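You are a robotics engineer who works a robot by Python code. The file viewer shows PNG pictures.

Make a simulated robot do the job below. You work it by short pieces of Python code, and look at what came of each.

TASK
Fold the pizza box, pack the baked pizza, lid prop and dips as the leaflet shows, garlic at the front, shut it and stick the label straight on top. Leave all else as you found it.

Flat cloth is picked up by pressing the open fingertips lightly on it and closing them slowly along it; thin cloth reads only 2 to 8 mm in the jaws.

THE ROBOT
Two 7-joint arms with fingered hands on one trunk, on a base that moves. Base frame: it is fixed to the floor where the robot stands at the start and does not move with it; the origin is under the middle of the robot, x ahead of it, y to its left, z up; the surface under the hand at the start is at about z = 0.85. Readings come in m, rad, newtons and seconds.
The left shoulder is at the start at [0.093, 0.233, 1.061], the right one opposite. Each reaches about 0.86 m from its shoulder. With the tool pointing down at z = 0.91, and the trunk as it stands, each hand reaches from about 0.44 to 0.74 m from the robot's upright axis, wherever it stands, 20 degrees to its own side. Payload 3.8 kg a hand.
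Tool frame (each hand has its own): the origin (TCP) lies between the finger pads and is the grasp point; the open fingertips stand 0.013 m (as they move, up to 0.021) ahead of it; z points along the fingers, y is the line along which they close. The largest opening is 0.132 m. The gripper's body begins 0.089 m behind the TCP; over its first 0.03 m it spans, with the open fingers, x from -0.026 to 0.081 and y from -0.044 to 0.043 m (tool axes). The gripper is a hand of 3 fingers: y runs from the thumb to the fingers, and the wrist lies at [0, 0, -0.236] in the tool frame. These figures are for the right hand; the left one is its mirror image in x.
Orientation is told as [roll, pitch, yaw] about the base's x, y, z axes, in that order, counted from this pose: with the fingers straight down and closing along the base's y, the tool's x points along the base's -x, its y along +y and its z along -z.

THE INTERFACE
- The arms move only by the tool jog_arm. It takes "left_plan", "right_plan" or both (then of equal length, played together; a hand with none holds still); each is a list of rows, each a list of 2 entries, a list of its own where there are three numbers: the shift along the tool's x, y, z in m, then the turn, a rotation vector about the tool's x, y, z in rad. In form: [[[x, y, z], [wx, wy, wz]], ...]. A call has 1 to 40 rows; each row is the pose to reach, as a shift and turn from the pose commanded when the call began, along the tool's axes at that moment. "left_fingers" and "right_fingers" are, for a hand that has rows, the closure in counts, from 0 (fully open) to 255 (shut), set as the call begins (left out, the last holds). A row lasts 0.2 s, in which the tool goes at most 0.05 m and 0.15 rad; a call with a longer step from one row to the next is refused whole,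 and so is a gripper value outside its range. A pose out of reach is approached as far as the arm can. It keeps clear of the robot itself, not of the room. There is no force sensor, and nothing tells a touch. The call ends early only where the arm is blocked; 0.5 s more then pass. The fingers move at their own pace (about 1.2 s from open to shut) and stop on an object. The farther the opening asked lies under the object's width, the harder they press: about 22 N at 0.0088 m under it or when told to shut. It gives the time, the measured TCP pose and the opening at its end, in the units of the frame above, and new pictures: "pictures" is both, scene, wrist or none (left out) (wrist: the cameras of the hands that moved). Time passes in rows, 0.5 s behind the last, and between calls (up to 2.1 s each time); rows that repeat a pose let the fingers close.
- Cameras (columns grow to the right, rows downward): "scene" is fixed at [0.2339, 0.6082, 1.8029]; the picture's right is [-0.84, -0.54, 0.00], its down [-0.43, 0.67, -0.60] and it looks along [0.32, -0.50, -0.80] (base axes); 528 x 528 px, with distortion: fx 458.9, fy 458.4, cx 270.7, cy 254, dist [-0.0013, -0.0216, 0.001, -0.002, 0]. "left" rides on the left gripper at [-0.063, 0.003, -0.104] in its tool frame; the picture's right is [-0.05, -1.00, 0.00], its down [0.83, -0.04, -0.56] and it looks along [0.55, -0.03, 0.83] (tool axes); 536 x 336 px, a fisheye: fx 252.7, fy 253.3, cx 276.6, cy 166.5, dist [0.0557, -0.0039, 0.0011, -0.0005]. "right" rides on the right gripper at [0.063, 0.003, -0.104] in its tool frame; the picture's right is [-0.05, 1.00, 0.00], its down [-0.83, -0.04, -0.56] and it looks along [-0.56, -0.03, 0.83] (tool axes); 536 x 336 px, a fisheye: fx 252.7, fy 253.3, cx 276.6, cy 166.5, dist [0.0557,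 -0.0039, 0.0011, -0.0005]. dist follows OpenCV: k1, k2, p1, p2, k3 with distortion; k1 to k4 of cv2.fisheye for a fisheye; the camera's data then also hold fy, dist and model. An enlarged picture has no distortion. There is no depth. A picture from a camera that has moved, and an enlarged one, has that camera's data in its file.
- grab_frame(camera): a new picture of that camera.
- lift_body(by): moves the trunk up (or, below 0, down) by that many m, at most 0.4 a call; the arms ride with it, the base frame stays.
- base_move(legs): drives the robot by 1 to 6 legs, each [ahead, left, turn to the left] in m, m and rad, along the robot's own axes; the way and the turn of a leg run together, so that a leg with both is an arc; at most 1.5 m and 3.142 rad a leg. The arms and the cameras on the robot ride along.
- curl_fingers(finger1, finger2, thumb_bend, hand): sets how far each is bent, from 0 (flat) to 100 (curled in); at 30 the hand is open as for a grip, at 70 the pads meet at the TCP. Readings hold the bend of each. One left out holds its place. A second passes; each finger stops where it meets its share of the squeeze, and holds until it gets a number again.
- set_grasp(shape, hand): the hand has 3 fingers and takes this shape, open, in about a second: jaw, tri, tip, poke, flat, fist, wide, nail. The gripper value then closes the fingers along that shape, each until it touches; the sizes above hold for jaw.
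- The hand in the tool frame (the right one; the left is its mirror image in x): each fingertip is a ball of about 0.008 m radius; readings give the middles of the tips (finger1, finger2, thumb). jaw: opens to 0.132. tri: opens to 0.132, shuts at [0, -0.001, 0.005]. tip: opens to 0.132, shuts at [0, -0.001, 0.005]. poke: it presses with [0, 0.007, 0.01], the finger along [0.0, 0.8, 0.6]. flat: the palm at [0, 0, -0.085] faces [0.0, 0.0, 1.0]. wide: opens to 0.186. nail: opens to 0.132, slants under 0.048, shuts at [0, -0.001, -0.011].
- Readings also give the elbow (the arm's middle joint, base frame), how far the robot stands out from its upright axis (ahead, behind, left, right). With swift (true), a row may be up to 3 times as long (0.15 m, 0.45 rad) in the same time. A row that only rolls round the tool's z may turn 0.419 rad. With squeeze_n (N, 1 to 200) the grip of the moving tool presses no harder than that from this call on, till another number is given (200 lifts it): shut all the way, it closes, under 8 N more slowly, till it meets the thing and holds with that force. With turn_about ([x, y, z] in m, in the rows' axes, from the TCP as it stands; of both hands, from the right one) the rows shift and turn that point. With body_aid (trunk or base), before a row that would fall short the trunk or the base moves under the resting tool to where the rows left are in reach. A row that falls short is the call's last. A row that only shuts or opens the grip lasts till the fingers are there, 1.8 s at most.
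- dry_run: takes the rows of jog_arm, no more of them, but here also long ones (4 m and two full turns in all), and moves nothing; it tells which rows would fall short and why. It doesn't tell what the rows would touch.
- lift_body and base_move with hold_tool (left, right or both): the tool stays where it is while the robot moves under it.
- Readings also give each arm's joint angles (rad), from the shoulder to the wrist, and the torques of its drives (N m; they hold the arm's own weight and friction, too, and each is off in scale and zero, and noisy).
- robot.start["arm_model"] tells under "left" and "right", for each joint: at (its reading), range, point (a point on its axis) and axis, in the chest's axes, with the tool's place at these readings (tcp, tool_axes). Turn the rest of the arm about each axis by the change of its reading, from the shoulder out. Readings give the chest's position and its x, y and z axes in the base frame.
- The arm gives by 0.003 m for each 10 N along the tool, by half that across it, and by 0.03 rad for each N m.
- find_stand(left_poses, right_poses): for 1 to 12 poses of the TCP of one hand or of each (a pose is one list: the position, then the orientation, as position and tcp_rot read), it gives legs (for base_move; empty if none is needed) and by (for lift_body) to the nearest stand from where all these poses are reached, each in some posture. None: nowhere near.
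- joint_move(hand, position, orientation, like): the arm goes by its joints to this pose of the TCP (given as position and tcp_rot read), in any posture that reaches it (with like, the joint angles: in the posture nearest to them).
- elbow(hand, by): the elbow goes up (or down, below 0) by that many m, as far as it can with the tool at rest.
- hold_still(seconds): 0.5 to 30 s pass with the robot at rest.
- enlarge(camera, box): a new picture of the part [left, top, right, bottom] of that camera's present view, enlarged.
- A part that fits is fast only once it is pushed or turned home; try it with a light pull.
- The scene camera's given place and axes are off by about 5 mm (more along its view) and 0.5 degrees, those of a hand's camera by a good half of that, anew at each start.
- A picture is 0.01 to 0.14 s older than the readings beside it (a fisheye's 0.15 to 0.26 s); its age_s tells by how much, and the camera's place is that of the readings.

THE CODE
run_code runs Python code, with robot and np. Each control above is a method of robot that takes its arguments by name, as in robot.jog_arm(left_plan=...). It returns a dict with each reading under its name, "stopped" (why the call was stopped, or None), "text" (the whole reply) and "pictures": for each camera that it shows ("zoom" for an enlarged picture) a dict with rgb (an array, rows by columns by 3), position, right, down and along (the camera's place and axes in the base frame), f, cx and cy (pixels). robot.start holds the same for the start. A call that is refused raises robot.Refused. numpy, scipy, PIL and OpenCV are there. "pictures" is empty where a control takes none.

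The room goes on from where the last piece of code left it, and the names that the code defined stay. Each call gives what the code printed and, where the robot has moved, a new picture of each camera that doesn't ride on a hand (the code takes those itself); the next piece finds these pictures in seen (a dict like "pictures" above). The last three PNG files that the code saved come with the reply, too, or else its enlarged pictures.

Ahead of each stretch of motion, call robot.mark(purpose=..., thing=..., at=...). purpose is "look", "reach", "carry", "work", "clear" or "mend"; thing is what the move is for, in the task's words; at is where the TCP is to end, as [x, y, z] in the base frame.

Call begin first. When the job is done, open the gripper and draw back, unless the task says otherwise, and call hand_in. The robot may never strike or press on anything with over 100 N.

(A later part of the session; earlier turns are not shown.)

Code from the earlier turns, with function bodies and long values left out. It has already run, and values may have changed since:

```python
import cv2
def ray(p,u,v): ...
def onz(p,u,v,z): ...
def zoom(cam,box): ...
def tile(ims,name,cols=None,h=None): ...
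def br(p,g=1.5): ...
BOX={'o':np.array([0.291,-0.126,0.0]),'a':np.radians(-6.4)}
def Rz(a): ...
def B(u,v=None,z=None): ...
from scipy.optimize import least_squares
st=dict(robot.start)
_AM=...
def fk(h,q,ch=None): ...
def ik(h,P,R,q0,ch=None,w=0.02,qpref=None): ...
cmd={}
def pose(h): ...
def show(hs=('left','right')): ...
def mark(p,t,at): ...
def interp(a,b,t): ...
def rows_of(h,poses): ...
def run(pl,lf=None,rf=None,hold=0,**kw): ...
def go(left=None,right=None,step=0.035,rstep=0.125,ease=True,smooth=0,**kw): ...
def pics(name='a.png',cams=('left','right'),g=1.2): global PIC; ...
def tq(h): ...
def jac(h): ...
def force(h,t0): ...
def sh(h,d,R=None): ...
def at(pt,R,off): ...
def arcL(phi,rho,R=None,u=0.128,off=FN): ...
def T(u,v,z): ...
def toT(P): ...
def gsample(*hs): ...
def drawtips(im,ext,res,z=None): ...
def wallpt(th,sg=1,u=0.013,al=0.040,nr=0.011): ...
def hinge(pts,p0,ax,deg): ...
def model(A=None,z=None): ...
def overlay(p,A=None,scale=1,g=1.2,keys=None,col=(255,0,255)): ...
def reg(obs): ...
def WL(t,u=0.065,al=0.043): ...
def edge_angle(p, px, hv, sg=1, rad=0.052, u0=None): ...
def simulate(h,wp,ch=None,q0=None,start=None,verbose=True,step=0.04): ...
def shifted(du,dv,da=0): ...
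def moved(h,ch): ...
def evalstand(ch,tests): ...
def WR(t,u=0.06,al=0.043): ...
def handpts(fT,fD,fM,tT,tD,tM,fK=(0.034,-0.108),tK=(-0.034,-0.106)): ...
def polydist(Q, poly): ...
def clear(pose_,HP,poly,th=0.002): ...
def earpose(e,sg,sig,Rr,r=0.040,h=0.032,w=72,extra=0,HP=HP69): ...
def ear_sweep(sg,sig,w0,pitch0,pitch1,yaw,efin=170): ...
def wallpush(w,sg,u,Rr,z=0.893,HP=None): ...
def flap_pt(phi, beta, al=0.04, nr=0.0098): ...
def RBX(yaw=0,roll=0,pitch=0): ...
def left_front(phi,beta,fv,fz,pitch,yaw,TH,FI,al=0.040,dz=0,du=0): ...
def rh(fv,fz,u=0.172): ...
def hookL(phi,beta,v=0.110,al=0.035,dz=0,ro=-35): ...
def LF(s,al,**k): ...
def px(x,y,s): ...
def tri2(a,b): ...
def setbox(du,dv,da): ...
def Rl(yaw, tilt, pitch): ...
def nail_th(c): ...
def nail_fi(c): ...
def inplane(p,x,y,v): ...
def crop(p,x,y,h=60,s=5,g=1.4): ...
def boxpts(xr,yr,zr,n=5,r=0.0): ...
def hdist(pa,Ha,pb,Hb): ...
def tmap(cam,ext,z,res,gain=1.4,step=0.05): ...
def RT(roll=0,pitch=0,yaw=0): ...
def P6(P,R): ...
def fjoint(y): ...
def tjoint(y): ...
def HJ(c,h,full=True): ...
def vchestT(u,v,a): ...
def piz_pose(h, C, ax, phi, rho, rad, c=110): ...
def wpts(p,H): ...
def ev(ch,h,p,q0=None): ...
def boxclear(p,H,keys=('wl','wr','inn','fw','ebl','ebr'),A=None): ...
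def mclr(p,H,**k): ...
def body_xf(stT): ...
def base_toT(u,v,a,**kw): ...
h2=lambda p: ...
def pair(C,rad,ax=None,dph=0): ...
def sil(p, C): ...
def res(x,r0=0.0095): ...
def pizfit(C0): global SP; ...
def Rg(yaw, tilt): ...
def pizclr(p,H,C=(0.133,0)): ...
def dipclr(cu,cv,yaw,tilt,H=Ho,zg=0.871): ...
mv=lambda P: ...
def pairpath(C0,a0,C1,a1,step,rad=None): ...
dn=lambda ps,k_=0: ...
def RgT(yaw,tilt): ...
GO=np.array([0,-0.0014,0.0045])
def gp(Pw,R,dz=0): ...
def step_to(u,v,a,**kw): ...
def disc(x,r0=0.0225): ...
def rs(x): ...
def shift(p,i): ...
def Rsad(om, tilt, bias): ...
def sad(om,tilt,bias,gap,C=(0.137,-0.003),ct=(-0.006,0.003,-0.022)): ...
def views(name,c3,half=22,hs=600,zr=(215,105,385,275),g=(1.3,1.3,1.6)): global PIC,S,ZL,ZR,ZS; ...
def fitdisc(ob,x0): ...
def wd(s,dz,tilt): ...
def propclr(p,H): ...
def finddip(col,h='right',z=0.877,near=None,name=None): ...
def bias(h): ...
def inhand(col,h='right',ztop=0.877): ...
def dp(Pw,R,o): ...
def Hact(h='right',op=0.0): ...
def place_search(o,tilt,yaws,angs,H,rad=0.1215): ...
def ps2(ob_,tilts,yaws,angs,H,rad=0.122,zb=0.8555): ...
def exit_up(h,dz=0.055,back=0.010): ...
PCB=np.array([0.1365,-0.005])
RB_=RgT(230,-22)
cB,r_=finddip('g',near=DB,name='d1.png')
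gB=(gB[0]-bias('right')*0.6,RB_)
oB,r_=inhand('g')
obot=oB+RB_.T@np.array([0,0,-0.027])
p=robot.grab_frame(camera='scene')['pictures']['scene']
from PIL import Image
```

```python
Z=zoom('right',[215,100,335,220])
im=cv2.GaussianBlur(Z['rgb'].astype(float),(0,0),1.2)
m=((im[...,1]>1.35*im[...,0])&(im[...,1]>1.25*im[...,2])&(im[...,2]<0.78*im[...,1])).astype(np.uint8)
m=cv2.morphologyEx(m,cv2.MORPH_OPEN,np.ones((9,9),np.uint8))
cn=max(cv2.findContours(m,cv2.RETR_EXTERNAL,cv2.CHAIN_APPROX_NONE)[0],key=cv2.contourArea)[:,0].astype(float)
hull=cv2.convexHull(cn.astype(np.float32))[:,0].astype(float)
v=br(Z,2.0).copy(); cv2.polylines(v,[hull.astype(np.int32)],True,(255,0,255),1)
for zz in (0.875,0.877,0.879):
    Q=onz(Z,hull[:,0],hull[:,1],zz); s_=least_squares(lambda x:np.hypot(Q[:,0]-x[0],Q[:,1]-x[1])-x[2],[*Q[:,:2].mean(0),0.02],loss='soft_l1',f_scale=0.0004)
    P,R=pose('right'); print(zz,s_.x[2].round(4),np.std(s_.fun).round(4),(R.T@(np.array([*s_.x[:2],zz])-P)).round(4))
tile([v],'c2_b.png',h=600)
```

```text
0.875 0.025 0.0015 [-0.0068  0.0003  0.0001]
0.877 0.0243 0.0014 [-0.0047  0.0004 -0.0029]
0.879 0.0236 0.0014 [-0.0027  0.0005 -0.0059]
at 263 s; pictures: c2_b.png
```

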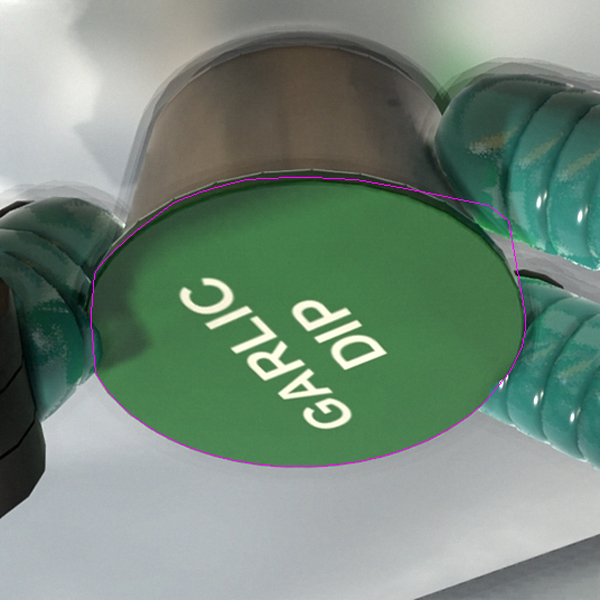

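```python
print(Z['rgb'].shape)
k=Z['rgb'].shape[0]/600
cn2=cn[~((cn[:,0]>400*k)&(cn[:,1]<290*k))]
cn2=cn2[~((cn2[:,0]>470*k))|(abs(cn2[:,1]-330*k)<25*k)]
P,R=pose('right')
for zz in (0.877,0.880,0.883,0.886):
    Q=onz(Z,cn2[:,0],cn2[:,1],zz); s_=least_squares(lambda x:np.hypot(Q[:,0]-x[0],Q[:,1]-x[1])-x[2],[*Q[:,:2].mean(0),0.02],loss='soft_l1',f_scale=0.0003)
    print(zz,s_.x[2].round(4),np.median(abs(s_.fun)).round(5),(R.T@(np.array([*s_.x[:2],zz])-P)).round(4),toT([*s_.x[:2],zz]).round(4))
# bottom arc of the cup
pts=np.array([[160,110],[200,73],[250,52],[310,45],[370,53],[410,75]])*k
for zz in (0.851,0.855):
    Q=onz(Z,pts[:,0],pts[:,1],zz); s_=least_squares(lambda x:np.hypot(Q[:,0]-x[0],Q[:,1]-x[1])-x[2],[*P[:2],0.02])
    print('bot',zz,s_.x[2].round(4),toT([*s_.x[:2],zz]).round(4))
```

```text
(536, 536, 3)
0.877 0.025 0.00092 [-0.0047  0.0022 -0.003 ] [ 0.0137 -0.3099  0.877 ]
0.88 0.0239 0.00088 [-0.0016  0.0023 -0.0074] [ 0.0167 -0.3065  0.88  ]
0.883 0.0228 0.00084 [ 0.0015  0.0024 -0.0119] [ 0.0197 -0.3031  0.883 ]
0.886 0.0217 0.0008 [ 0.0045  0.0025 -0.0164] [ 0.0227 -0.2997  0.886 ]
bot 0.851 0.0175 [ 0.0117 -0.3096  0.851 ]
bot 0.855 0.0167 [ 0.0147 -0.3063  0.855 ]
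at 263 s; pictures: none, as the robot has not moved
```

```python
rim=np.array([(92,310),(160,210),(220,187),(300,178),(380,188),(450,222),(500,270),(525,325),(505,380),(450,430),(380,459),(300,466),(220,455),(150,420),(105,365)])*k
for zz in (0.877,0.880,0.883,0.886):
    Q=onz(Z,rim[:,0],rim[:,1],zz); s_=least_squares(lambda x:np.hypot(Q[:,0]-x[0],Q[:,1]-x[1])-x[2],[*Q[:,:2].mean(0),0.02])
    print(zz,s_.x[2].round(4),np.std(s_.fun).round(5),(R.T@(np.array([*s_.x[:2],zz])-P)).round(4),toT([*s_.x[:2],zz]).round(4))
def rimfit(Z,rim,c0,r):
    def f(x):
        n=np.array([x[3],x[4],1.]); n/=np.linalg.norm(n); c=x[:3]
        d=np.array([ray(Z,a,b) for a,b in rim]).reshape(len(rim),3); o=np.array(Z['position']); t=((c-o)@n)/(d@n); Q=o+d*t[:,None]
        return np.linalg.norm(Q-c,axis=1)-r
    s=least_squares(f,[*c0,0,0]); return s.x,np.std(s.fun)
for r_ in (0.021,0.022,0.023):
    x,sd=rimfit(Z,rim,[*s_.x[:2],0.88],r_); print(r_,toT(x[:3]).round(4),np.degrees(x[3:]).round(1),sd.round(5),(R.T@(x[:3]-P)).round(4))
```

```text
0.877 0.0238 0.00167 [-0.0048  0.0005 -0.0029] [ 0.0123 -0.3089  0.877 ]
0.88 0.0228 0.0016 [-0.0017  0.0007 -0.0074] [ 0.0154 -0.3056  0.88  ]
0.883 0.0217 0.00152 [ 0.0013  0.0008 -0.0119] [ 0.0184 -0.3022  0.883 ]
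0.886 0.0207 0.00145 [ 0.0044  0.001  -0.0164] [ 0.0215 -0.2989  0.886 ]
0.021 [ 0.0144 -0.3064  0.8785] [4.5 7.3] 0.00022 [-0.0024  0.0004 -0.0055]
0.022 [ 0.0112 -0.3099  0.8753] [4.5 7.3] 0.00023 [-0.0056  0.0002 -0.0008]
0.023 [ 0.0079 -0.3134  0.8722] [4.5 7.3] 0.00024 [-0.0088  0.0001  0.0039]
at 263 s; pictures: none, as the robot has not moved
```

```python
x,sd=rimfit(Z,rim,[*s_.x[:2],0.88],0.021); n=np.array([x[3],x[4],1.]); n/=np.linalg.norm(n)
oB=R.T@(x[:3]-P); nB=R.T@n; obot=oB-0.027*nB; print(oB.round(4),nB.round(3),obot.round(4), (P+R@obot).round(4))
H=Hact('right',0.006)
ps2(obot,[-14,-18,-22],range(115,150,3),[132,134,136],H,rad=0.1225,zb=0.855)
for t in (-14,-18,-22): print(t,(Rg(131,t)@nB).round(3))
```

```text
[-0.0024  0.0004 -0.0055] [-0.24  -0.039 -0.97 ] [0.0041 0.0015 0.0206] [ 0.269  -0.4355  0.8518]
132 [0.0545 0.086 ] -14 (0.0037, 133, {'wl': 0.0064, 'inn': 0.0037, 'piz': 0.0052})
132 [0.0545 0.086 ] -18 (0.0048, 130, {'wl': 0.0113, 'inn': 0.0048, 'piz': 0.0056})
132 [0.0545 0.086 ] -22 (0.0057, 127, {'wl': 0.0158, 'inn': 0.0057, 'piz': 0.0061})
134 [0.0514 0.0831] -14 (0.0033, 139, {'wl': 0.0052, 'inn': 0.0033, 'piz': 0.0033})
134 [0.0514 0.0831] -18 (0.0036, 136, {'wl': 0.0096, 'inn': 0.0045, 'piz': 0.0036})
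134 [0.0514 0.0831] -22 (0.0041, 133, {'wl': 0.0144, 'inn': 0.0055, 'piz': 0.0041})
136 [0.0484 0.0801] -14 (0.0018, 142, {'wl': 0.0062, 'inn': 0.0018, 'piz': 0.0028})
136 [0.0484 0.0801] -18 (0.003, 139, {'wl': 0.0104, 'inn': 0.003, 'piz': 0.0031})
136 [0.0484 0.0801] -22 (0.0035, 136, {'wl': 0.0151, 'inn': 0.0041, 'piz': 0.0035})
-14 [0.033 0.02  0.999]
-18 [ 0.072 -0.038  0.997]
-22 [ 0.111 -0.095  0.989]
at 263 s; pictures: none, as the robot has not moved
```

```python
Rp=Rg(131,-17); cF=PCB+0.1225*np.array([np.cos(np.radians(132.5)),np.sin(np.radians(132.5))]); print(cF)
P0,R0_=cmd['right']
wp=[(P0+[0,0,0.02],R0_),(P0+np.array([0,0,0.062])+Rz(BOX['a'])@[0,0.03,0],R0_),dp(B(0.085,-0.13,0.932),Rg(195,-20),obot),dp(B(*cF,0.925),Rp,obot),dp(B(*cF,0.885),Rp,obot)]
simulate('right',wp+[dp(B(*cF,0.855),Rp,obot)])
```

```text
[0.0537402  0.08531647]
   0 [ 2.26  0.71 -1.74  0.88 -1.39  1.77 -2.24] elbT [-0.22 -0.27  1.13] wrT [ 0.07 -0.24  1.11] e 0.0 0.0
   1 [ 2.33  0.68 -1.72  0.88 -1.36  1.85 -2.21] elbT [-0.22 -0.26  1.15] wrT [ 0.07 -0.21  1.15] e 0.0 0.0
   2 [ 2.4   0.57 -1.64  1.01 -1.04  1.89 -1.28] elbT [-0.21 -0.22  1.17] wrT [ 0.06 -0.09  1.17] e 0.0 0.0
   3 [ 2.53  0.45 -1.67  1.27 -0.74  1.38  0.13] elbT [-0.21 -0.17  1.2 ] wrT [-0.    0.05  1.17] e 0.0 0.0
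   4 [ 2.48  0.43 -1.7   1.31 -0.78  1.3   0.13] elbT [-0.2  -0.17  1.18] wrT [-0.    0.05  1.13] e 0.0 0.0
   5 [ 2.44  0.42 -1.73  1.33 -0.8   1.25  0.13] elbT [-0.2  -0.17  1.17] wrT [-0.    0.05  1.1 ] e 0.0 0.0
right min vT -0.274 err 0.0 margin 0.1 elb zmin 1.13
at 263 s; pictures: none, as the robot has not moved
```

```python
mark('carry','garlic dip',dp(B(*cF,0.855),Rp,obot)[0])
wp[-1]=dp(B(*cF,0.876),Rp,obot)
go(right=wp,step=[0.02,0.035,0.045,0.045,0.022],rstep=0.14,smooth=0.7)
show(['right']); pics('c2_c.png')
Z=zoom('right',[215,100,335,220]); tile([br(Z,1.3)],'c2_d.png',h=600)
```

```text
right tcp [0.0568 0.0851 0.8948] err mm [ 0.5  0.4 -2.1] rot [-0.002  0.005  0.001] w 0.0311 elb [-0.1  -0.18  1.18] q [ 2.48  0.42 -1.76  1.31 -0.74  1.27  0.11]
   tips [[0.0465, 0.0626, 0.8865], [0.0309, 0.0804, 0.8934], [0.0745, 0.102, 0.8915]] tool [[0.0123, 0.0225, 0.005], [-0.0124, 0.0226, 0.0054], [-0.0001, -0.0245, 0.0034]] bend [62.0, 61.0, 60.0]
at 267 s; pictures: scene, c2_c.png, c2_d.png
```

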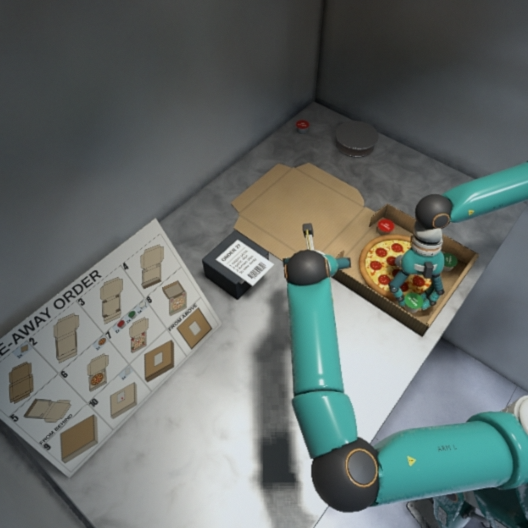

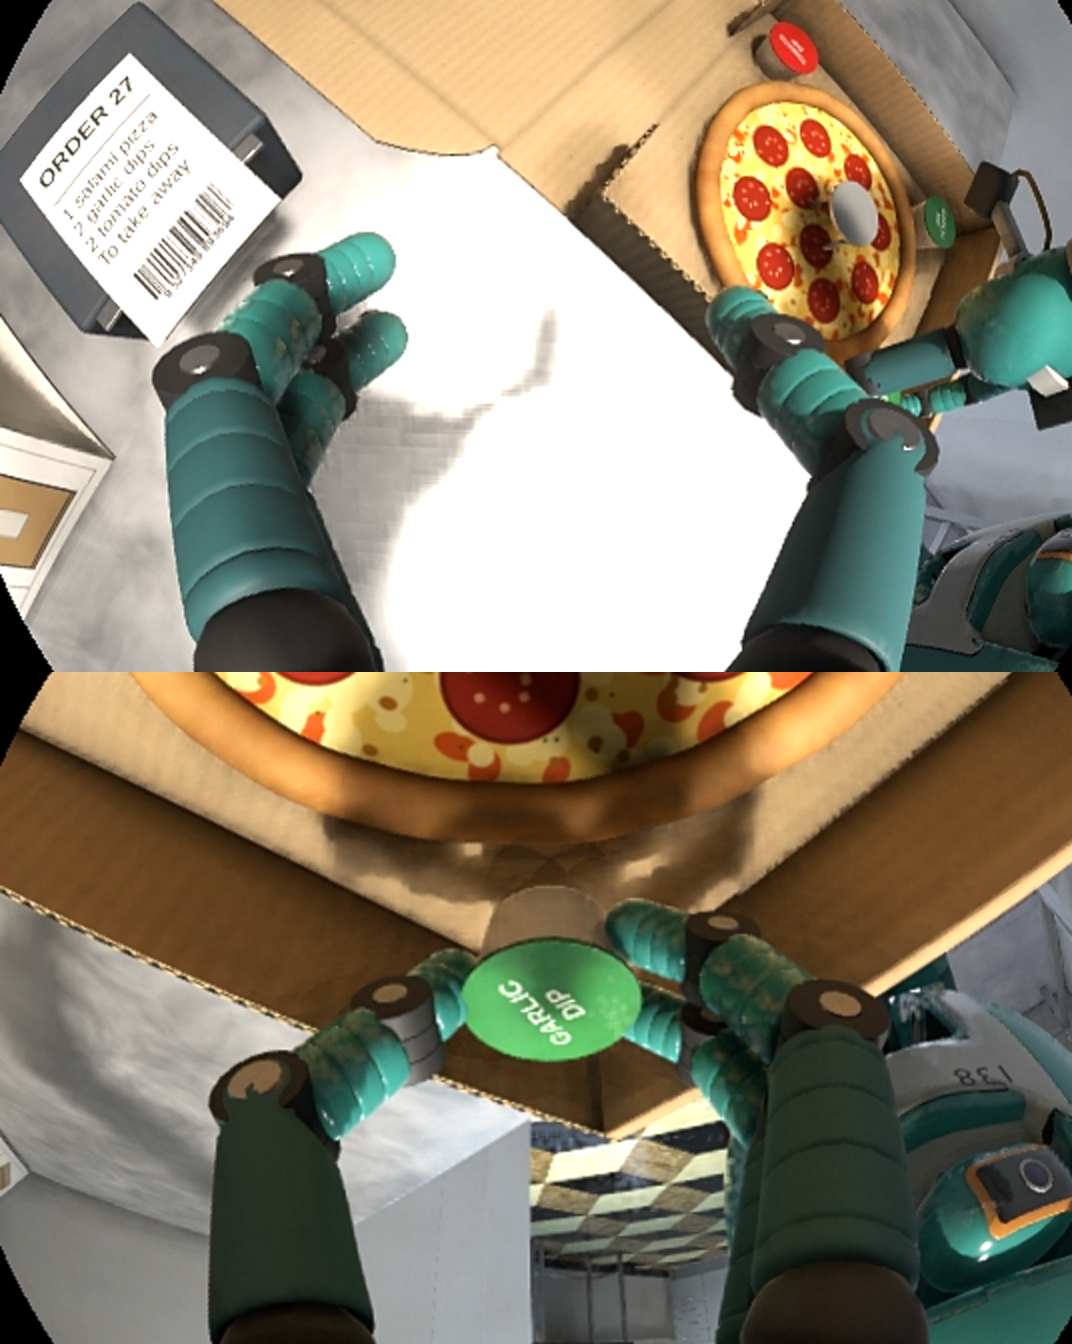

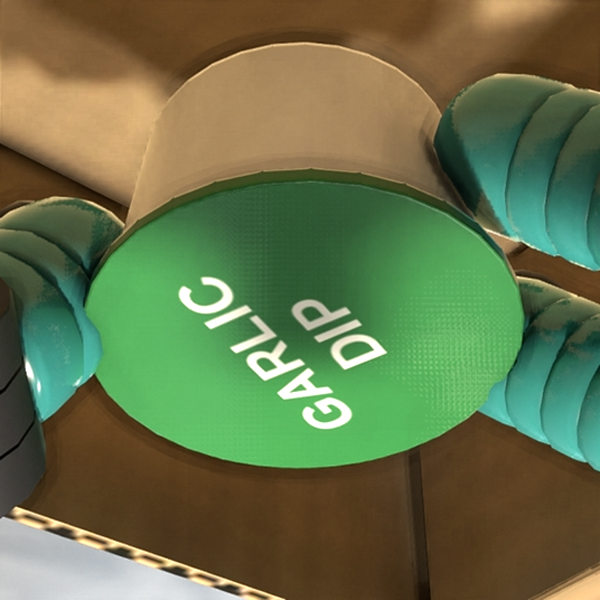

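```python
go(right=[dp(B(*cF,0.8555),Rp,obot)],step=0.011)
show(['right'])
mark('clear','garlic dip',exit_up('right')[-1][0])
go(right=[cmd['right']],rf=172)
go(right=exit_up('right'),step=[0.014,0.025])
show(['right']); pics('c2_e.png')
```

```text
right tcp [0.0552 0.0855 0.8764] err mm [-1.   0.8 -0. ] rot [-0.002  0.005 -0.001] w 0.0311 elb [-0.09 -0.18  1.18] q [ 2.46  0.41 -1.77  1.32 -0.77  1.23  0.11]
   tips [[0.0449, 0.063, 0.8681], [0.0293, 0.0809, 0.875], [0.073, 0.1024, 0.8731]] tool [[0.0123, 0.0225, 0.005], [-0.0124, 0.0226, 0.0054], [-0.0001, -0.0245, 0.0034]] bend [62.0, 61.0, 60.0]
right tcp [0.0629 0.0771 0.9318] err mm [ 0.1 -0.1  0.4] rot [-0.001  0.003  0.   ] w 0.0429 elb [-0.1  -0.18  1.19] q [ 2.51  0.44 -1.72  1.26 -0.73  1.35  0.09]
   tips [[0.0475, 0.051, 0.923], [0.0309, 0.0678, 0.9295], [0.0847, 0.0976, 0.9277]] tool [[0.0118, 0.0287, 0.0057], [-0.0126, 0.0302, 0.0064], [0.0001, -0.03, 0.0042]] bend [57.0, 57.0, 57.0]
at 270 s; pictures: scene, c2_e.png
```

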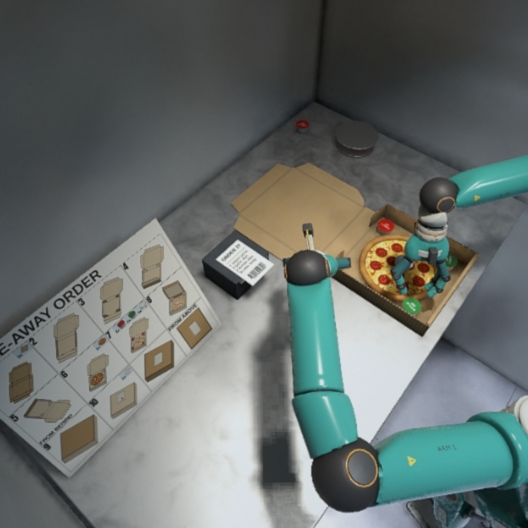

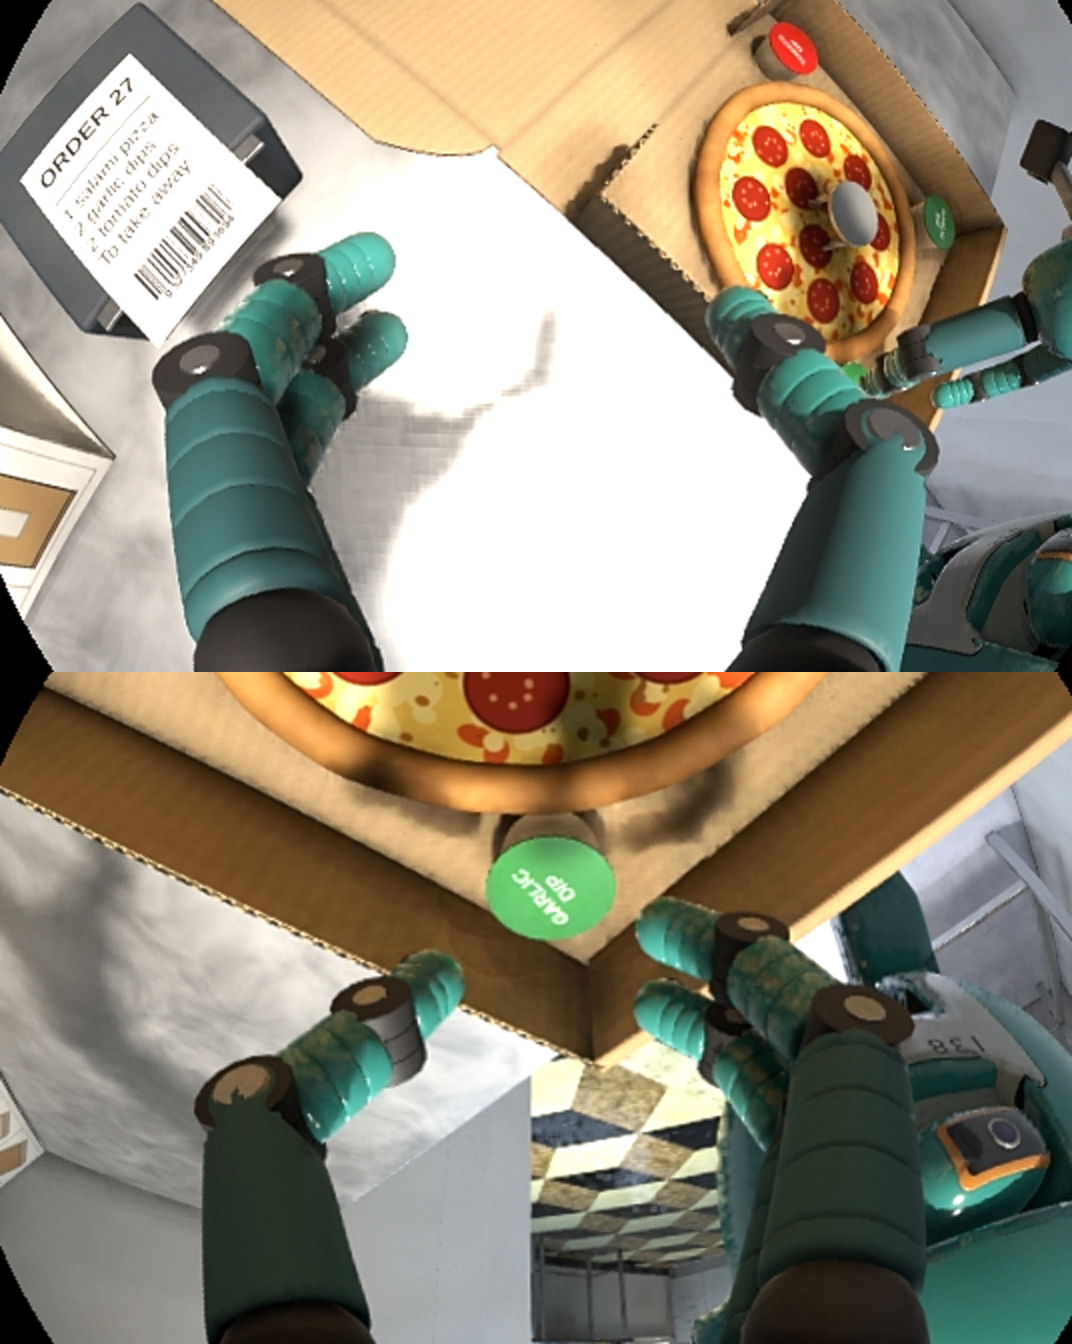

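```python
TD=T(0.542,-0.269,0.868)
qR=np.array(st['right_joint angles']); qL=np.array(st['left_joint angles'])
print('shoulder',toT(fk('right',qR,None)[2][1]).round(3),toT(fk('left',qL,None)[2][1]).round(3))
# right hand: yaw 180 +/- , tilt>0 => wrist toward yaw
for (u,v,a) in [(-0.335,0.0,0.0),(-0.335,0.0,0.2),(-0.335,0.05,0.2),(-0.335,0.08,0.1),(-0.335,-0.03,0.3),(-0.335,0.05,0.4)]:
    ch=vchestT(u,v,a); o=[]
    for tilt in (30,35,40,45,50):
        best=None
        for yaw in (165,172,180):
            e=ev(ch,'right',gp(TD,RgT(yaw,tilt)),qR)
            if best is None or e['e']<best[1]['e']-1e-4: best=(yaw,e)
        o.append((tilt,best[0],round(best[1]['e'],3),round(best[1]['q'][3],2),round(best[1]['ev'],2)))
    print('R',u,v,a,o)
for (u,v,a) in [(-0.335,0.03,-0.65),(-0.335,0.03,-0.8),(-0.335,0.08,-0.6),(-0.335,0.0,-0.5)]:
    ch=vchestT(u,v,a); o=[]
    for tilt in (30,35,40,45,50):
        e=ev(ch,'left',gp(TD,RgT(-32,-tilt)),qL); o.append((tilt,round(e['e'],3),round(e['q'][3],2)))
    print('L',u,v,a,o)
```

```text
shoulder [-0.5   -0.116  1.068] [-0.325  0.316  1.06 ]
R -0.335 0.0 0.0 [(30, 172, np.float64(0.02), np.float64(0.19), np.float64(-0.24)), (35, 180, np.float64(0.012), np.float64(0.19), np.float64(-0.25)), (40, 180, np.float64(0.003), np.float64(0.19), np.float64(-0.25)), (45, 165, np.float64(0.0), np.float64(0.46), np.float64(-0.26)), (50, 165, np.float64(0.0), np.float64(0.68), np.float64(-0.27))]
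R -0.335 0.0 0.2 [(30, 165, np.float64(0.0), np.float64(0.31), np.float64(-0.24)), (35, 165, np.float64(0.0), np.float64(0.68), np.float64(-0.28)), (40, 165, np.float64(0.0), np.float64(0.86), np.float64(-0.29)), (45, 165, np.float64(0.0), np.float64(0.99), np.float64(-0.3)), (50, 165, np.float64(0.0), np.float64(1.09), np.float64(-0.31))]
R -0.335 0.05 0.2 [(30, 172, np.float64(0.001), np.float64(0.19), np.float64(-0.21)), (35, 165, np.float64(0.0), np.float64(0.62), np.float64(-0.25)), (40, 165, np.float64(0.0), np.float64(0.82), np.float64(-0.27)), (45, 165, np.float64(0.0), np.float64(0.96), np.float64(-0.27)), (50, 165, np.float64(0.0), np.float64(1.06), np.float64(-0.28))]
R -0.335 0.08 0.1 [(30, 172, np.float64(0.013), np.float64(0.19), np.float64(-0.2)), (35, 172, np.float64(0.005), np.float64(0.19), np.float64(-0.2)), (40, 165, np.float64(0.0), np.float64(0.49), np.float64(-0.22)), (45, 165, np.float64(0.0), np.float64(0.72), np.float64(-0.24)), (50, 165, np.float64(0.0), np.float64(0.87), np.float64(-0.25))]
R -0.335 -0.03 0.3 [(30, 165, np.float64(0.0), np.float64(0.72), np.float64(-0.29)), (35, 165, np.float64(0.0), np.float64(0.9), np.float64(-0.31)), (40, 165, np.float64(0.0), np.float64(1.03), np.float64(-0.32)), (45, 165, np.float64(0.0), np.float64(1.14), np.float64(-0.32)), (50, 165, np.float64(0.0), np.float64(1.23), np.float64(-0.34))]
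R -0.335 0.05 0.4 [(30, 165, np.float64(0.0), np.float64(0.81), np.float64(-0.26)), (35, 165, np.float64(0.0), np.float64(0.97), np.float64(-0.28)), (40, 165, np.float64(0.0), np.float64(1.1), np.float64(-0.29)), (45, 165, np.float64(0.0), np.float64(1.2), np.float64(-0.3)), (50, 165, np.float64(0.0), np.float64(1.29), np.float64(-0.31))]
L -0.335 0.03 -0.65 [(30, np.float64(0.022), np.float64(0.19)), (35, np.float64(0.013), np.float64(0.19)), (40, np.float64(0.005), np.float64(0.19)), (45, np.float64(0.0), np.float64(0.49)), (50, np.float64(0.0), np.float64(0.71))]
L -0.335 0.03 -0.8 [(30, np.float64(0.005), np.float64(0.19)), (35, np.float64(0.0), np.float64(0.51)), (40, np.float64(0.0), np.float64(0.75)), (45, np.float64(0.0), np.float64(0.91)), (50, np.float64(0.0), np.float64(1.02))]
L -0.335 0.08 -0.6 [(30, np.float64(0.045), np.float64(0.19)), (35, np.float64(0.037), np.float64(0.19)), (40, np.float64(0.029), np.float64(0.19)), (45, np.float64(0.022), np.float64(0.19)), (50, np.float64(0.014), np.float64(0.19))]
L -0.335 0.0 -0.5 [(30, np.float64(0.033), np.float64(0.19)), (35, np.float64(0.024), np.float64(0.19)), (40, np.float64(0.016), np.float64(0.19)), (45, np.float64(0.008), np.float64(0.19)), (50, np.float64(0.0), np.float64(0.32))]
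at 270 s; pictures: none, as the robot has not moved
```

```python
for tilt in (30,35):
    Rq=Rg(180,tilt); ob_=GO+Rq.T@np.array([0,0,-0.018])
    print('tilt',tilt); ps2(ob_,[tilt],range(195,250,3),[41,44,47],HJ(172,'right'),rad=0.124,zb=0.854)
```

```text
tilt 30
41 [0.2301 0.0764] 30 (0.0042, 216, {'wl': 0.0164, 'ebl': 0.0042, 'piz': 0.0045})
44 [0.2257 0.0811] 30 (0.0035, 219, {'wl': 0.0139, 'ebl': 0.0035, 'piz': 0.0045})
47 [0.2211 0.0857] 30 (0.0055, 225, {'wl': 0.0132, 'ebl': 0.0055, 'piz': 0.0062})
tilt 35
41 [0.2301 0.0764] 35 (0.0037, 216, {'wl': 0.018, 'ebl': 0.0047, 'piz': 0.0037})
44 [0.2257 0.0811] 35 (0.0037, 219, {'wl': 0.0152, 'ebl': 0.004, 'piz': 0.0037})
47 [0.2211 0.0857] 35 (0.0054, 225, {'wl': 0.0136, 'ebl': 0.0059, 'piz': 0.0054})
at 270 s; pictures: none, as the robot has not moved
```

```python
def simbase(h,p,q,a0,a1,n=8):
    mv=9; mm=9
    for t in np.linspace(0,1,n+1)[1:]:
        a=np.array(a0)*(1-t)+np.array(a1)*t; q,e,er,pts=ik(h,*p,q,vchestT(*a),0.01); mv=min(mv,toT(pts[3])[1]); m=_AM[h]['rng']; mm=min(mm,np.min(np.minimum(q-m[:,0],m[:,1]-q)))
    print(h,'hold: q',q.round(2),'elbT',toT(pts[3]).round(2),'min v',round(mv,3),'e',round(e,3),'margin',round(mm,2)); return q
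S0=(-0.502,0.132,-0.381); S1=(-0.335,0.06,0.28)
pW=(T(0.25,-0.12,0.985),RgT(168,30))
q=simulate('right',[(cmd['right'][0]+[0.01,0,0.025],cmd['right'][1]),pW])
q=simbase('right',pW,q,S0,S1); qL1=simbase('left',cmd['left'],qL,S0,S1)
Rq=RgT(168,35)
q=simulate('right',[gp(TD+T(-0.05,0.01,0)-T(0,0,0),Rq,0.075),gp(TD,Rq)],vchestT(*S1),q,pW)
cB=PCB+0.124*np.array([np.cos(np.radians(47)),np.sin(np.radians(47))]); ob_=GO+Rq.T@np.array([0,0,-0.018])
pM=(T(0.36,-0.08,0.96),RgT(190,35))
q=simulate('right',[gp(TD,Rq,0.05),pM],vchestT(*S1),q,gp(TD,Rq))
for S2 in [(-0.35,0.08,-0.2),(-0.37,0.10,-0.2),(-0.36,0.1,-0.3)]:
    print(S2); q2=simbase('right',pM,q,S1,S2)
    q2=simulate('right',[dp(B(*cB,0.925),Rg(225,35),ob_),dp(B(*cB,0.854),Rg(225,35),ob_)],vchestT(*S2),q2,pM)
```

```text
0 [ 2.54  0.42 -1.7   1.17 -0.71  1.43  0.07] elbT [-0.21 -0.16  1.2 ] wrT [0.01 0.04 1.18] e 0.0 0.0
   1 [ 2.35  0.19 -1.62  0.19 -1.38  1.17 -1.21] elbT [-0.18 -0.11  1.13] wrT [ 0.11 -0.1   1.18] e 0.011 0.059
right min vT -0.159 err 0.0107 margin 0.16 elb zmin 1.13
right hold: q [ 2.34  0.68 -2.57  0.03 -0.57  2.01 -1.25] elbT [ 0.13 -0.09  1.14] min v -0.093 e 0.133 margin 0.0
left hold: q [ 2.2   1.23 -1.34  1.88 -1.03  0.98 -1.61] elbT [-0.13  0.56  1.15] min v 0.564 e 0.0 margin 0.63
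   0 [ 2.13  0.93 -2.57  0.03 -0.41  1.29 -1.53] elbT [ 0.14 -0.18  1.09] wrT [ 0.42 -0.24  1.17] e 0.031 0.178
   1 [ 1.96  0.9  -2.57  0.03 -0.31  1.04 -1.53] elbT [ 0.14 -0.19  1.04] wrT [ 0.43 -0.25  1.07] e 0.013 0.065
right min vT -0.246 err 0.1123 margin 0.0 elb zmin 1.04
   0 [ 2.05  0.92 -2.57  0.03 -0.36  1.11 -1.53] elbT [ 0.14 -0.19  1.07] wrT [ 0.43 -0.25  1.12] e 0.011 0.058
   1 [ 2.27  0.71 -2.57  0.03 -0.34  1.7  -1.67] elbT [ 0.14 -0.1   1.12] wrT [ 0.42 -0.09  1.22] e 0.086 0.504
right min vT -0.246 err 0.0863 margin 0.0 elb zmin 1.06
(-0.35, 0.08, -0.2)
right hold: q [ 2.34  0.2  -2.57  0.03 -0.25  1.34 -1.63] elbT [ 0.02 -0.12  1.1 ] min v -0.121 e 0.035 margin 0.0
   0 [ 2.48 -0.11 -2.57  0.03  0.02  1.81 -1.9 ] elbT [-0.02 -0.02  1.11] wrT [0.24 0.11 1.2 ] e 0.108 0.617
   1 [ 2.34 -0.16 -2.57  0.03 -0.03  1.71 -1.93] elbT [-0.02 -0.02  1.07] wrT [0.25 0.11 1.12] e 0.111 0.649
right min vT -0.112 err 0.1112 margin 0.0 elb zmin 1.07
(-0.37, 0.1, -0.2)
right hold: q [ 2.32  0.24 -2.57  0.03 -0.23  1.29 -1.68] elbT [-0.   -0.11  1.1 ] min v -0.114 e 0.028 margin 0.0
   0 [ 2.45 -0.05 -2.57  0.03  0.03  1.79 -1.97] elbT [-0.03 -0.02  1.11] wrT [0.24 0.09 1.2 ] e 0.104 0.594
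   1 [ 2.31 -0.09 -2.57  0.03 -0.    1.69 -2.01] elbT [-0.03 -0.02  1.07] wrT [0.25 0.09 1.11] e 0.107 0.625
right min vT -0.106 err 0.1069 margin 0.0 elb zmin 1.07
(-0.36, 0.1, -0.3)
right hold: q [ 2.34  0.14 -2.57  0.03 -0.21  1.24 -1.67] elbT [-0.02 -0.12  1.1 ] min v -0.117 e 0.022 margin 0.0
   0 [ 2.48 -0.13 -2.57  0.03  0.07  1.76 -1.98] elbT [-0.04 -0.02  1.11] wrT [0.22 0.08 1.2 ] e 0.097 0.56
   1 [ 2.34 -0.18 -2.57  0.03  0.03  1.66 -2.02] elbT [-0.04 -0.02  1.07] wrT [0.24 0.08 1.11] e 0.1 0.589
right min vT -0.109 err 0.1003 margin 0.0 elb zmin 1.07
at 270 s; pictures: none, as the robot has not moved
```

```python
def ride(p,a0,a1):
    c0=T(a0[0],a0[1],0); c1=T(a1[0],a1[1],0); Rn=Rz(a1[2]-a0[2]); return (c1+Rn@(p[0]-c0),Rn@p[1])
S1=(-0.335,0.05,0.26)
pW=(T(0.06,-0.08,0.985),RgT(140,5))
q=simulate('right',[(cmd['right'][0]+[0.01,0,0.025],cmd['right'][1]),pW])
p1=ride(pW,S0,S1); print(toT(p1[0]).round(3),toT(ride(cmd['left'],S0,S1)[0]).round(3))
q=simulate('right',[gp(TD+T(-0.06,0.015,0)-T(0,0,0),Rq,0.07),gp(TD,Rq)],vchestT(*S1),q,p1)
pM=(T(0.36,0.10,0.98),RgT(215,35))
q=simulate('right',[gp(TD,Rq,0.04),pM],vchestT(*S1),q,gp(TD,Rq))
for S2 in [(-0.35,0.08,-0.2),(-0.38,0.10,-0.15),(-0.36,0.1,-0.3)]:
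    p2=ride(pM,S1,S2); print(S2,toT(p2[0]).round(3))
    q2=simulate('right',[dp(B(*cB,0.925),Rg(225,35),ob_),dp(B(*cB,0.854),Rg(225,35),ob_)],vchestT(*S2),q,p2)
```

```text
0 [ 2.54  0.42 -1.7   1.17 -0.71  1.43  0.07] elbT [-0.21 -0.16  1.2 ] wrT [0.01 0.04 1.18] e 0.0 0.0
   1 [ 2.57  0.55 -1.83  1.04 -1.    1.49 -0.34] elbT [-0.23 -0.2   1.22] wrT [ 0.04 -0.07  1.22] e 0.0 0.0
right min vT -0.196 err 0.0 margin 0.4 elb zmin 1.2
[0.242 0.216 0.985] [0.132 0.505 0.999]
   0 [ 2.42  1.41 -2.11  1.22 -1.52  0.92 -0.76] elbT [ 0.07 -0.32  1.18] wrT [ 0.35 -0.23  1.14] e 0.0 0.0
   1 [ 2.11  1.19 -2.    0.77 -1.3   0.8  -1.03] elbT [ 0.11 -0.27  1.11] wrT [ 0.41 -0.24  1.07] e 0.0 0.0
right min vT -0.321 err 0.0 margin 0.38 elb zmin 1.11
   0 [ 2.18  1.2  -1.99  0.75 -1.29  0.88 -1.07] elbT [ 0.11 -0.27  1.13] wrT [ 0.41 -0.24  1.11] e 0.0 0.0
   1 [ 2.52  1.12 -1.9   1.58 -1.44  0.87 -0.92] elbT [ 0.09 -0.23  1.21] wrT [0.25 0.02 1.17] e 0.0 0.0
right min vT -0.293 err 0.0 margin 0.44 elb zmin 1.12
(-0.35, 0.08, -0.2) [ 0.295 -0.184  0.98 ]
   0 [ 2.62  0.82 -1.77  2.06 -1.63  0.73 -0.63] elbT [-0.05 -0.27  1.24] wrT [0.02 0.   1.14] e 0.0 0.0
   1 [ 2.48  0.76 -1.82  2.09 -1.92  0.7  -0.43] elbT [-0.03 -0.26  1.2 ] wrT [0.02 0.   1.07] e 0.0 0.0
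right min vT -0.359 err 0.0 margin 0.35 elb zmin 1.2
(-0.38, 0.1, -0.15) [ 0.277 -0.131  0.98 ]
   0 [ 2.59  0.92 -1.8   2.03 -1.59  0.72 -0.74] elbT [-0.07 -0.27  1.23] wrT [0.02 0.   1.14] e 0.0 0.0
   1 [ 2.45  0.87 -1.85  2.07 -1.88  0.68 -0.55] elbT [-0.05 -0.26  1.2 ] wrT [0.02 0.   1.07] e 0.0 0.0
right min vT -0.326 err 0.0 margin 0.38 elb zmin 1.2
(-0.36, 0.1, -0.3) [ 0.255 -0.227  0.98 ]
   0 [ 2.59  0.76 -1.74  1.96 -1.54  0.7  -0.8 ] elbT [-0.09 -0.26  1.23] wrT [0.02 0.   1.14] e 0.0 0.0
   1 [ 2.47  0.7  -1.81  1.99 -1.82  0.65 -0.61] elbT [-0.06 -0.26  1.2 ] wrT [0.02 0.   1.07] e 0.0 0.0
right min vT -0.361 err 0.0 margin 0.38 elb zmin 1.2
at 270 s; pictures: none, as the robot has not moved
```

```python
S1=(-0.337,0.065,0.28)
mark('reach','tomato dip',gp(TD,Rq)[0])
pW=(T(0.04,-0.07,0.99),RgT(145,5))
go(right=[(cmd['right'][0]+[0.008,-0.008,0.028],cmd['right'][1]),pW],step=0.04,smooth=0.6,rf=130)
r=base_toT(*S1); print(r['stopped']); show()
```

```text
base [-0.232  0.048  0.   ] 0.291
baseT [-0.336  0.065  0.   ] 0.282
None
left tcp [0.223  0.5147 0.9994] err mm [0. 0. 0.] rot [0. 0. 0.] w 0.0798 elb [-0.21  0.61  1.15] q [ 2.1   1.82 -1.4   1.8  -1.04  1.02 -1.63]
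   tips [[0.2471, 0.557, 0.9926], [0.2283, 0.5586, 0.9789], [0.2129, 0.4677, 1.0057]] tool [[-0.0116, 0.0474, 0.0057], [0.0117, 0.047, 0.0053], [0.0005, -0.0483, 0.0039]] bend [46.0, 46.0, 46.0]
right tcp [0.3161 0.2214 0.9899] err mm [0. 0. 0.] rot [0. 0. 0.] w 0.0644 elb [ 0.19 -0.06  1.23] q [ 2.61  0.61 -1.81  1.18 -1.    1.47 -0.34]
   tips [[0.331, 0.1823, 0.986], [0.3066, 0.1805, 0.9832], [0.3143, 0.2623, 0.9861]] tool [[0.0124, 0.0399, 0.0051], [-0.0122, 0.0404, 0.0058], [0.0, -0.0409, 0.0037]] bend [51.0, 50.0, 50.0]
at 274 s; pictures: scene
```

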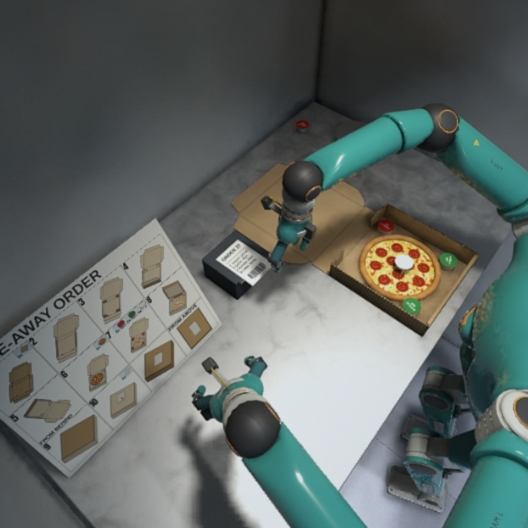

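```python
pics('c2_f.png'); PLAB=PIC['right']
Rq=RgT(166,35)
pre=gp(TD+T(-0.04,0.01,0)-T(0,0,0),Rq,0.055)
wp=[(T(0.40,-0.08,0.975),RgT(164,26)),pre]
simulate('right',wp+[gp(TD,Rq)])
d=robot.dry_run(right_plan=rows_of('right',wp+[gp(TD,Rq)])); print(d['text'][:500])
```

```text
0 [ 2.6   1.24 -2.09  1.43 -1.45  1.22 -0.38] elbT [ 0.08 -0.25  1.22] wrT [ 0.3  -0.05  1.19] e 0.0 0.0
   1 [ 2.34  1.37 -2.1   1.07 -1.45  0.89 -0.84] elbT [ 0.08 -0.29  1.16] wrT [ 0.37 -0.23  1.12] e 0.0 0.0
   2 [ 2.11  1.21 -2.    0.73 -1.29  0.81 -1.04] elbT [ 0.11 -0.25  1.11] wrT [ 0.41 -0.24  1.07] e 0.0 0.0
right min vT -0.293 err 0.0 margin 0.34 elb zmin 1.11
every row is in reach
right fingertips at the last pose, as now bent (base frame): [[0.794, -0.496, 0.874], [0.776, -0.489, 0.86], [0.813, -0.416, 0.868]]
at 274 s; pictures: scene, c2_f.png
```

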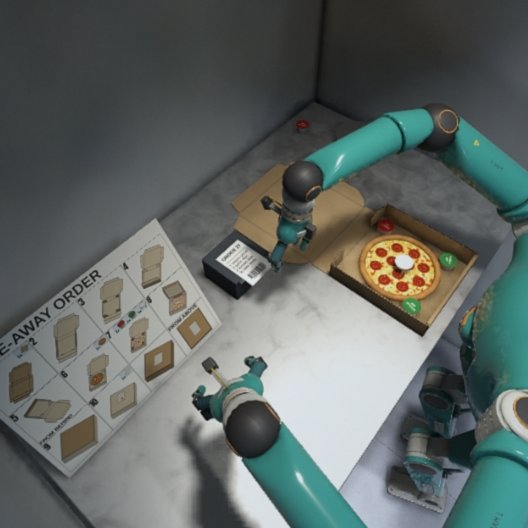

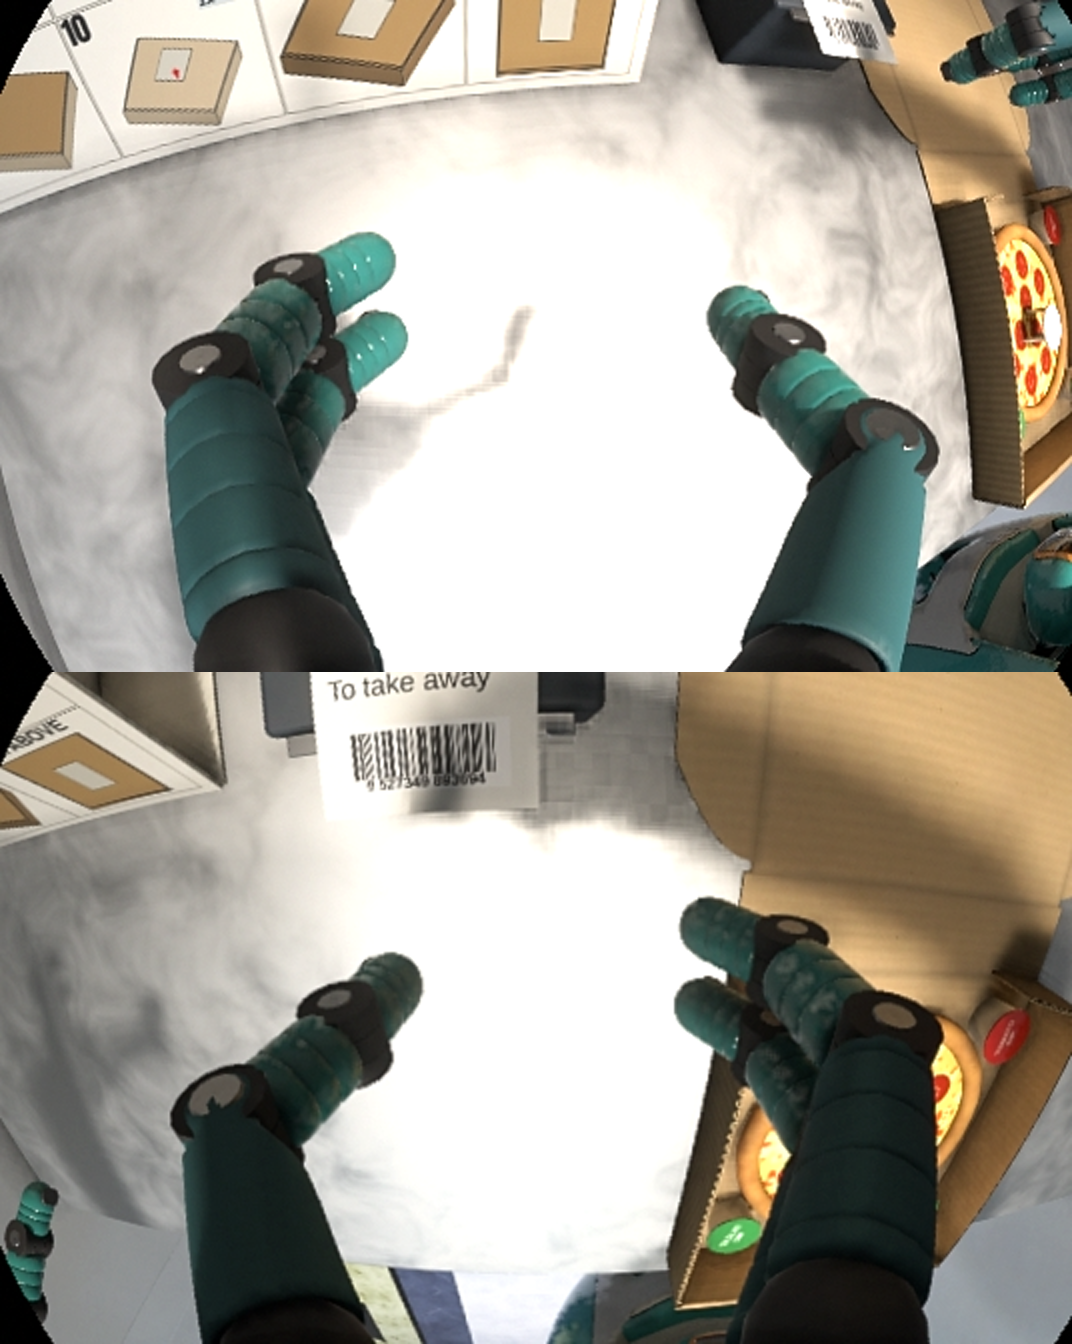

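```python
Z1=zoom('left',[40,0,190,80]); Z2=zoom('left',[190,0,340,80]); ZLAB=zoom('right',[120,0,320,110])
go(right=wp,step=[0.045,0.04],smooth=0.8)
show(['right']); c,r_=finddip('r','right',0.877,near=TD,name='c2_g.png')
tile([br(Z1,1),br(Z2,1),br(ZLAB,1)],'c2_h.png',cols=2,h=300)
```

```text
right tcp [ 0.6082 -0.269   0.9277] err mm [ 1.6 -0.1  1. ] rot [ 0.001 -0.001 -0.001] w 0.0644 elb [ 0.19 -0.3   1.16] q [ 2.33  1.38 -2.07  1.08 -1.46  0.9  -0.84]
   tips [[0.6116, -0.3108, 0.9306], [0.5923, -0.3066, 0.9159], [0.6199, -0.2297, 0.9247]] tool [[0.0124, 0.0399, 0.0051], [-0.0122, 0.0404, 0.0058], [0.0, -0.0409, 0.0037]] bend [51.0, 50.0, 50.0]
dip T [ 0.5443 -0.2712  0.877 ] r 0.0213 sd 0.0001
at 278 s; pictures: scene, c2_g.png, c2_h.png
```

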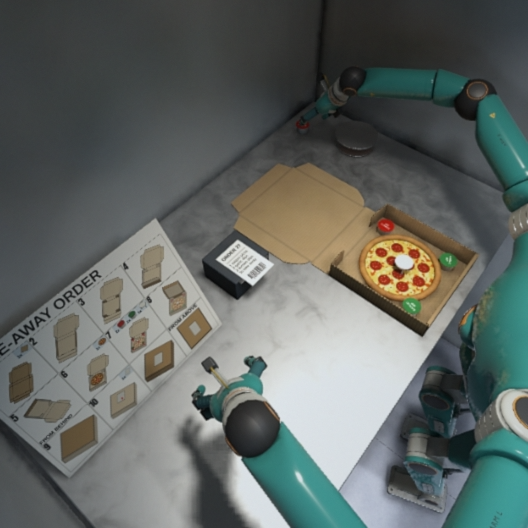

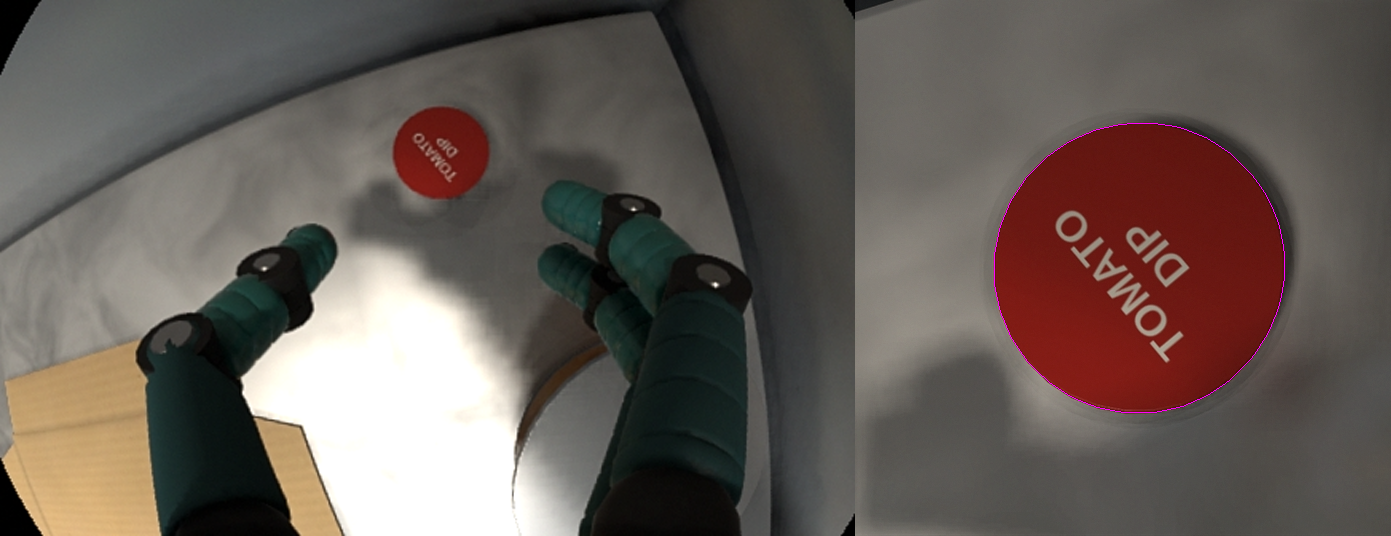

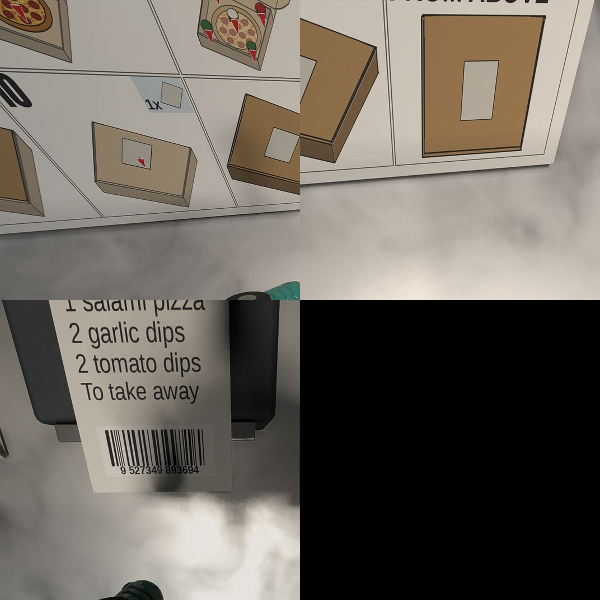

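```python
TD=np.array([c[0],c[1],0.867]); g_=gp(TD,Rq)
go(right=[gp(TD+T(-0.008,0.002,0)-T(0,0,0),Rq,0.018),g_],step=[0.03,0.015],smooth=0.5,rf=150)
show(['right'])
go(right=[cmd['right']],rf=255,squeeze_n=10)
show(['right']); pics('c2_i.png',('right',)); Z=zoom('right',[215,100,335,220]); tile([br(Z,1.5)],'c2_j.png',h=600)
```

```text
right tcp [ 0.6489 -0.281   0.8711] err mm [-0.1 -0.4  0.4] rot [ 0.001 -0.001 -0.   ] w 0.054 elb [ 0.22 -0.27  1.1 ] q [ 2.09  1.2  -1.97  0.71 -1.29  0.82 -1.06]
   tips [[0.6537, -0.3179, 0.8737], [0.6337, -0.3133, 0.8597], [0.6595, -0.2464, 0.869]] tool [[0.0124, 0.0347, 0.0055], [-0.0124, 0.0349, 0.0052], [0.0006, -0.0362, 0.0031]] bend [54.0, 54.0, 54.0]
right tcp [ 0.6488 -0.281   0.8713] err mm [-0.1 -0.3  0.6] rot [ 0.001 -0.001 -0.   ] w 0.0347 elb [ 0.22 -0.27  1.1 ] q [ 2.09  1.2  -1.97  0.71 -1.29  0.82 -1.06]
   tips [[0.6552, -0.3099, 0.8736], [0.6364, -0.3017, 0.8602], [0.657, -0.2556, 0.8685]] tool [[0.012, 0.0267, 0.0055], [-0.0123, 0.0231, 0.0049], [0.0, -0.0265, 0.0035]] bend [59.0, 61.0, 59.0]
at 280 s; pictures: scene, c2_i.png, c2_j.png
```

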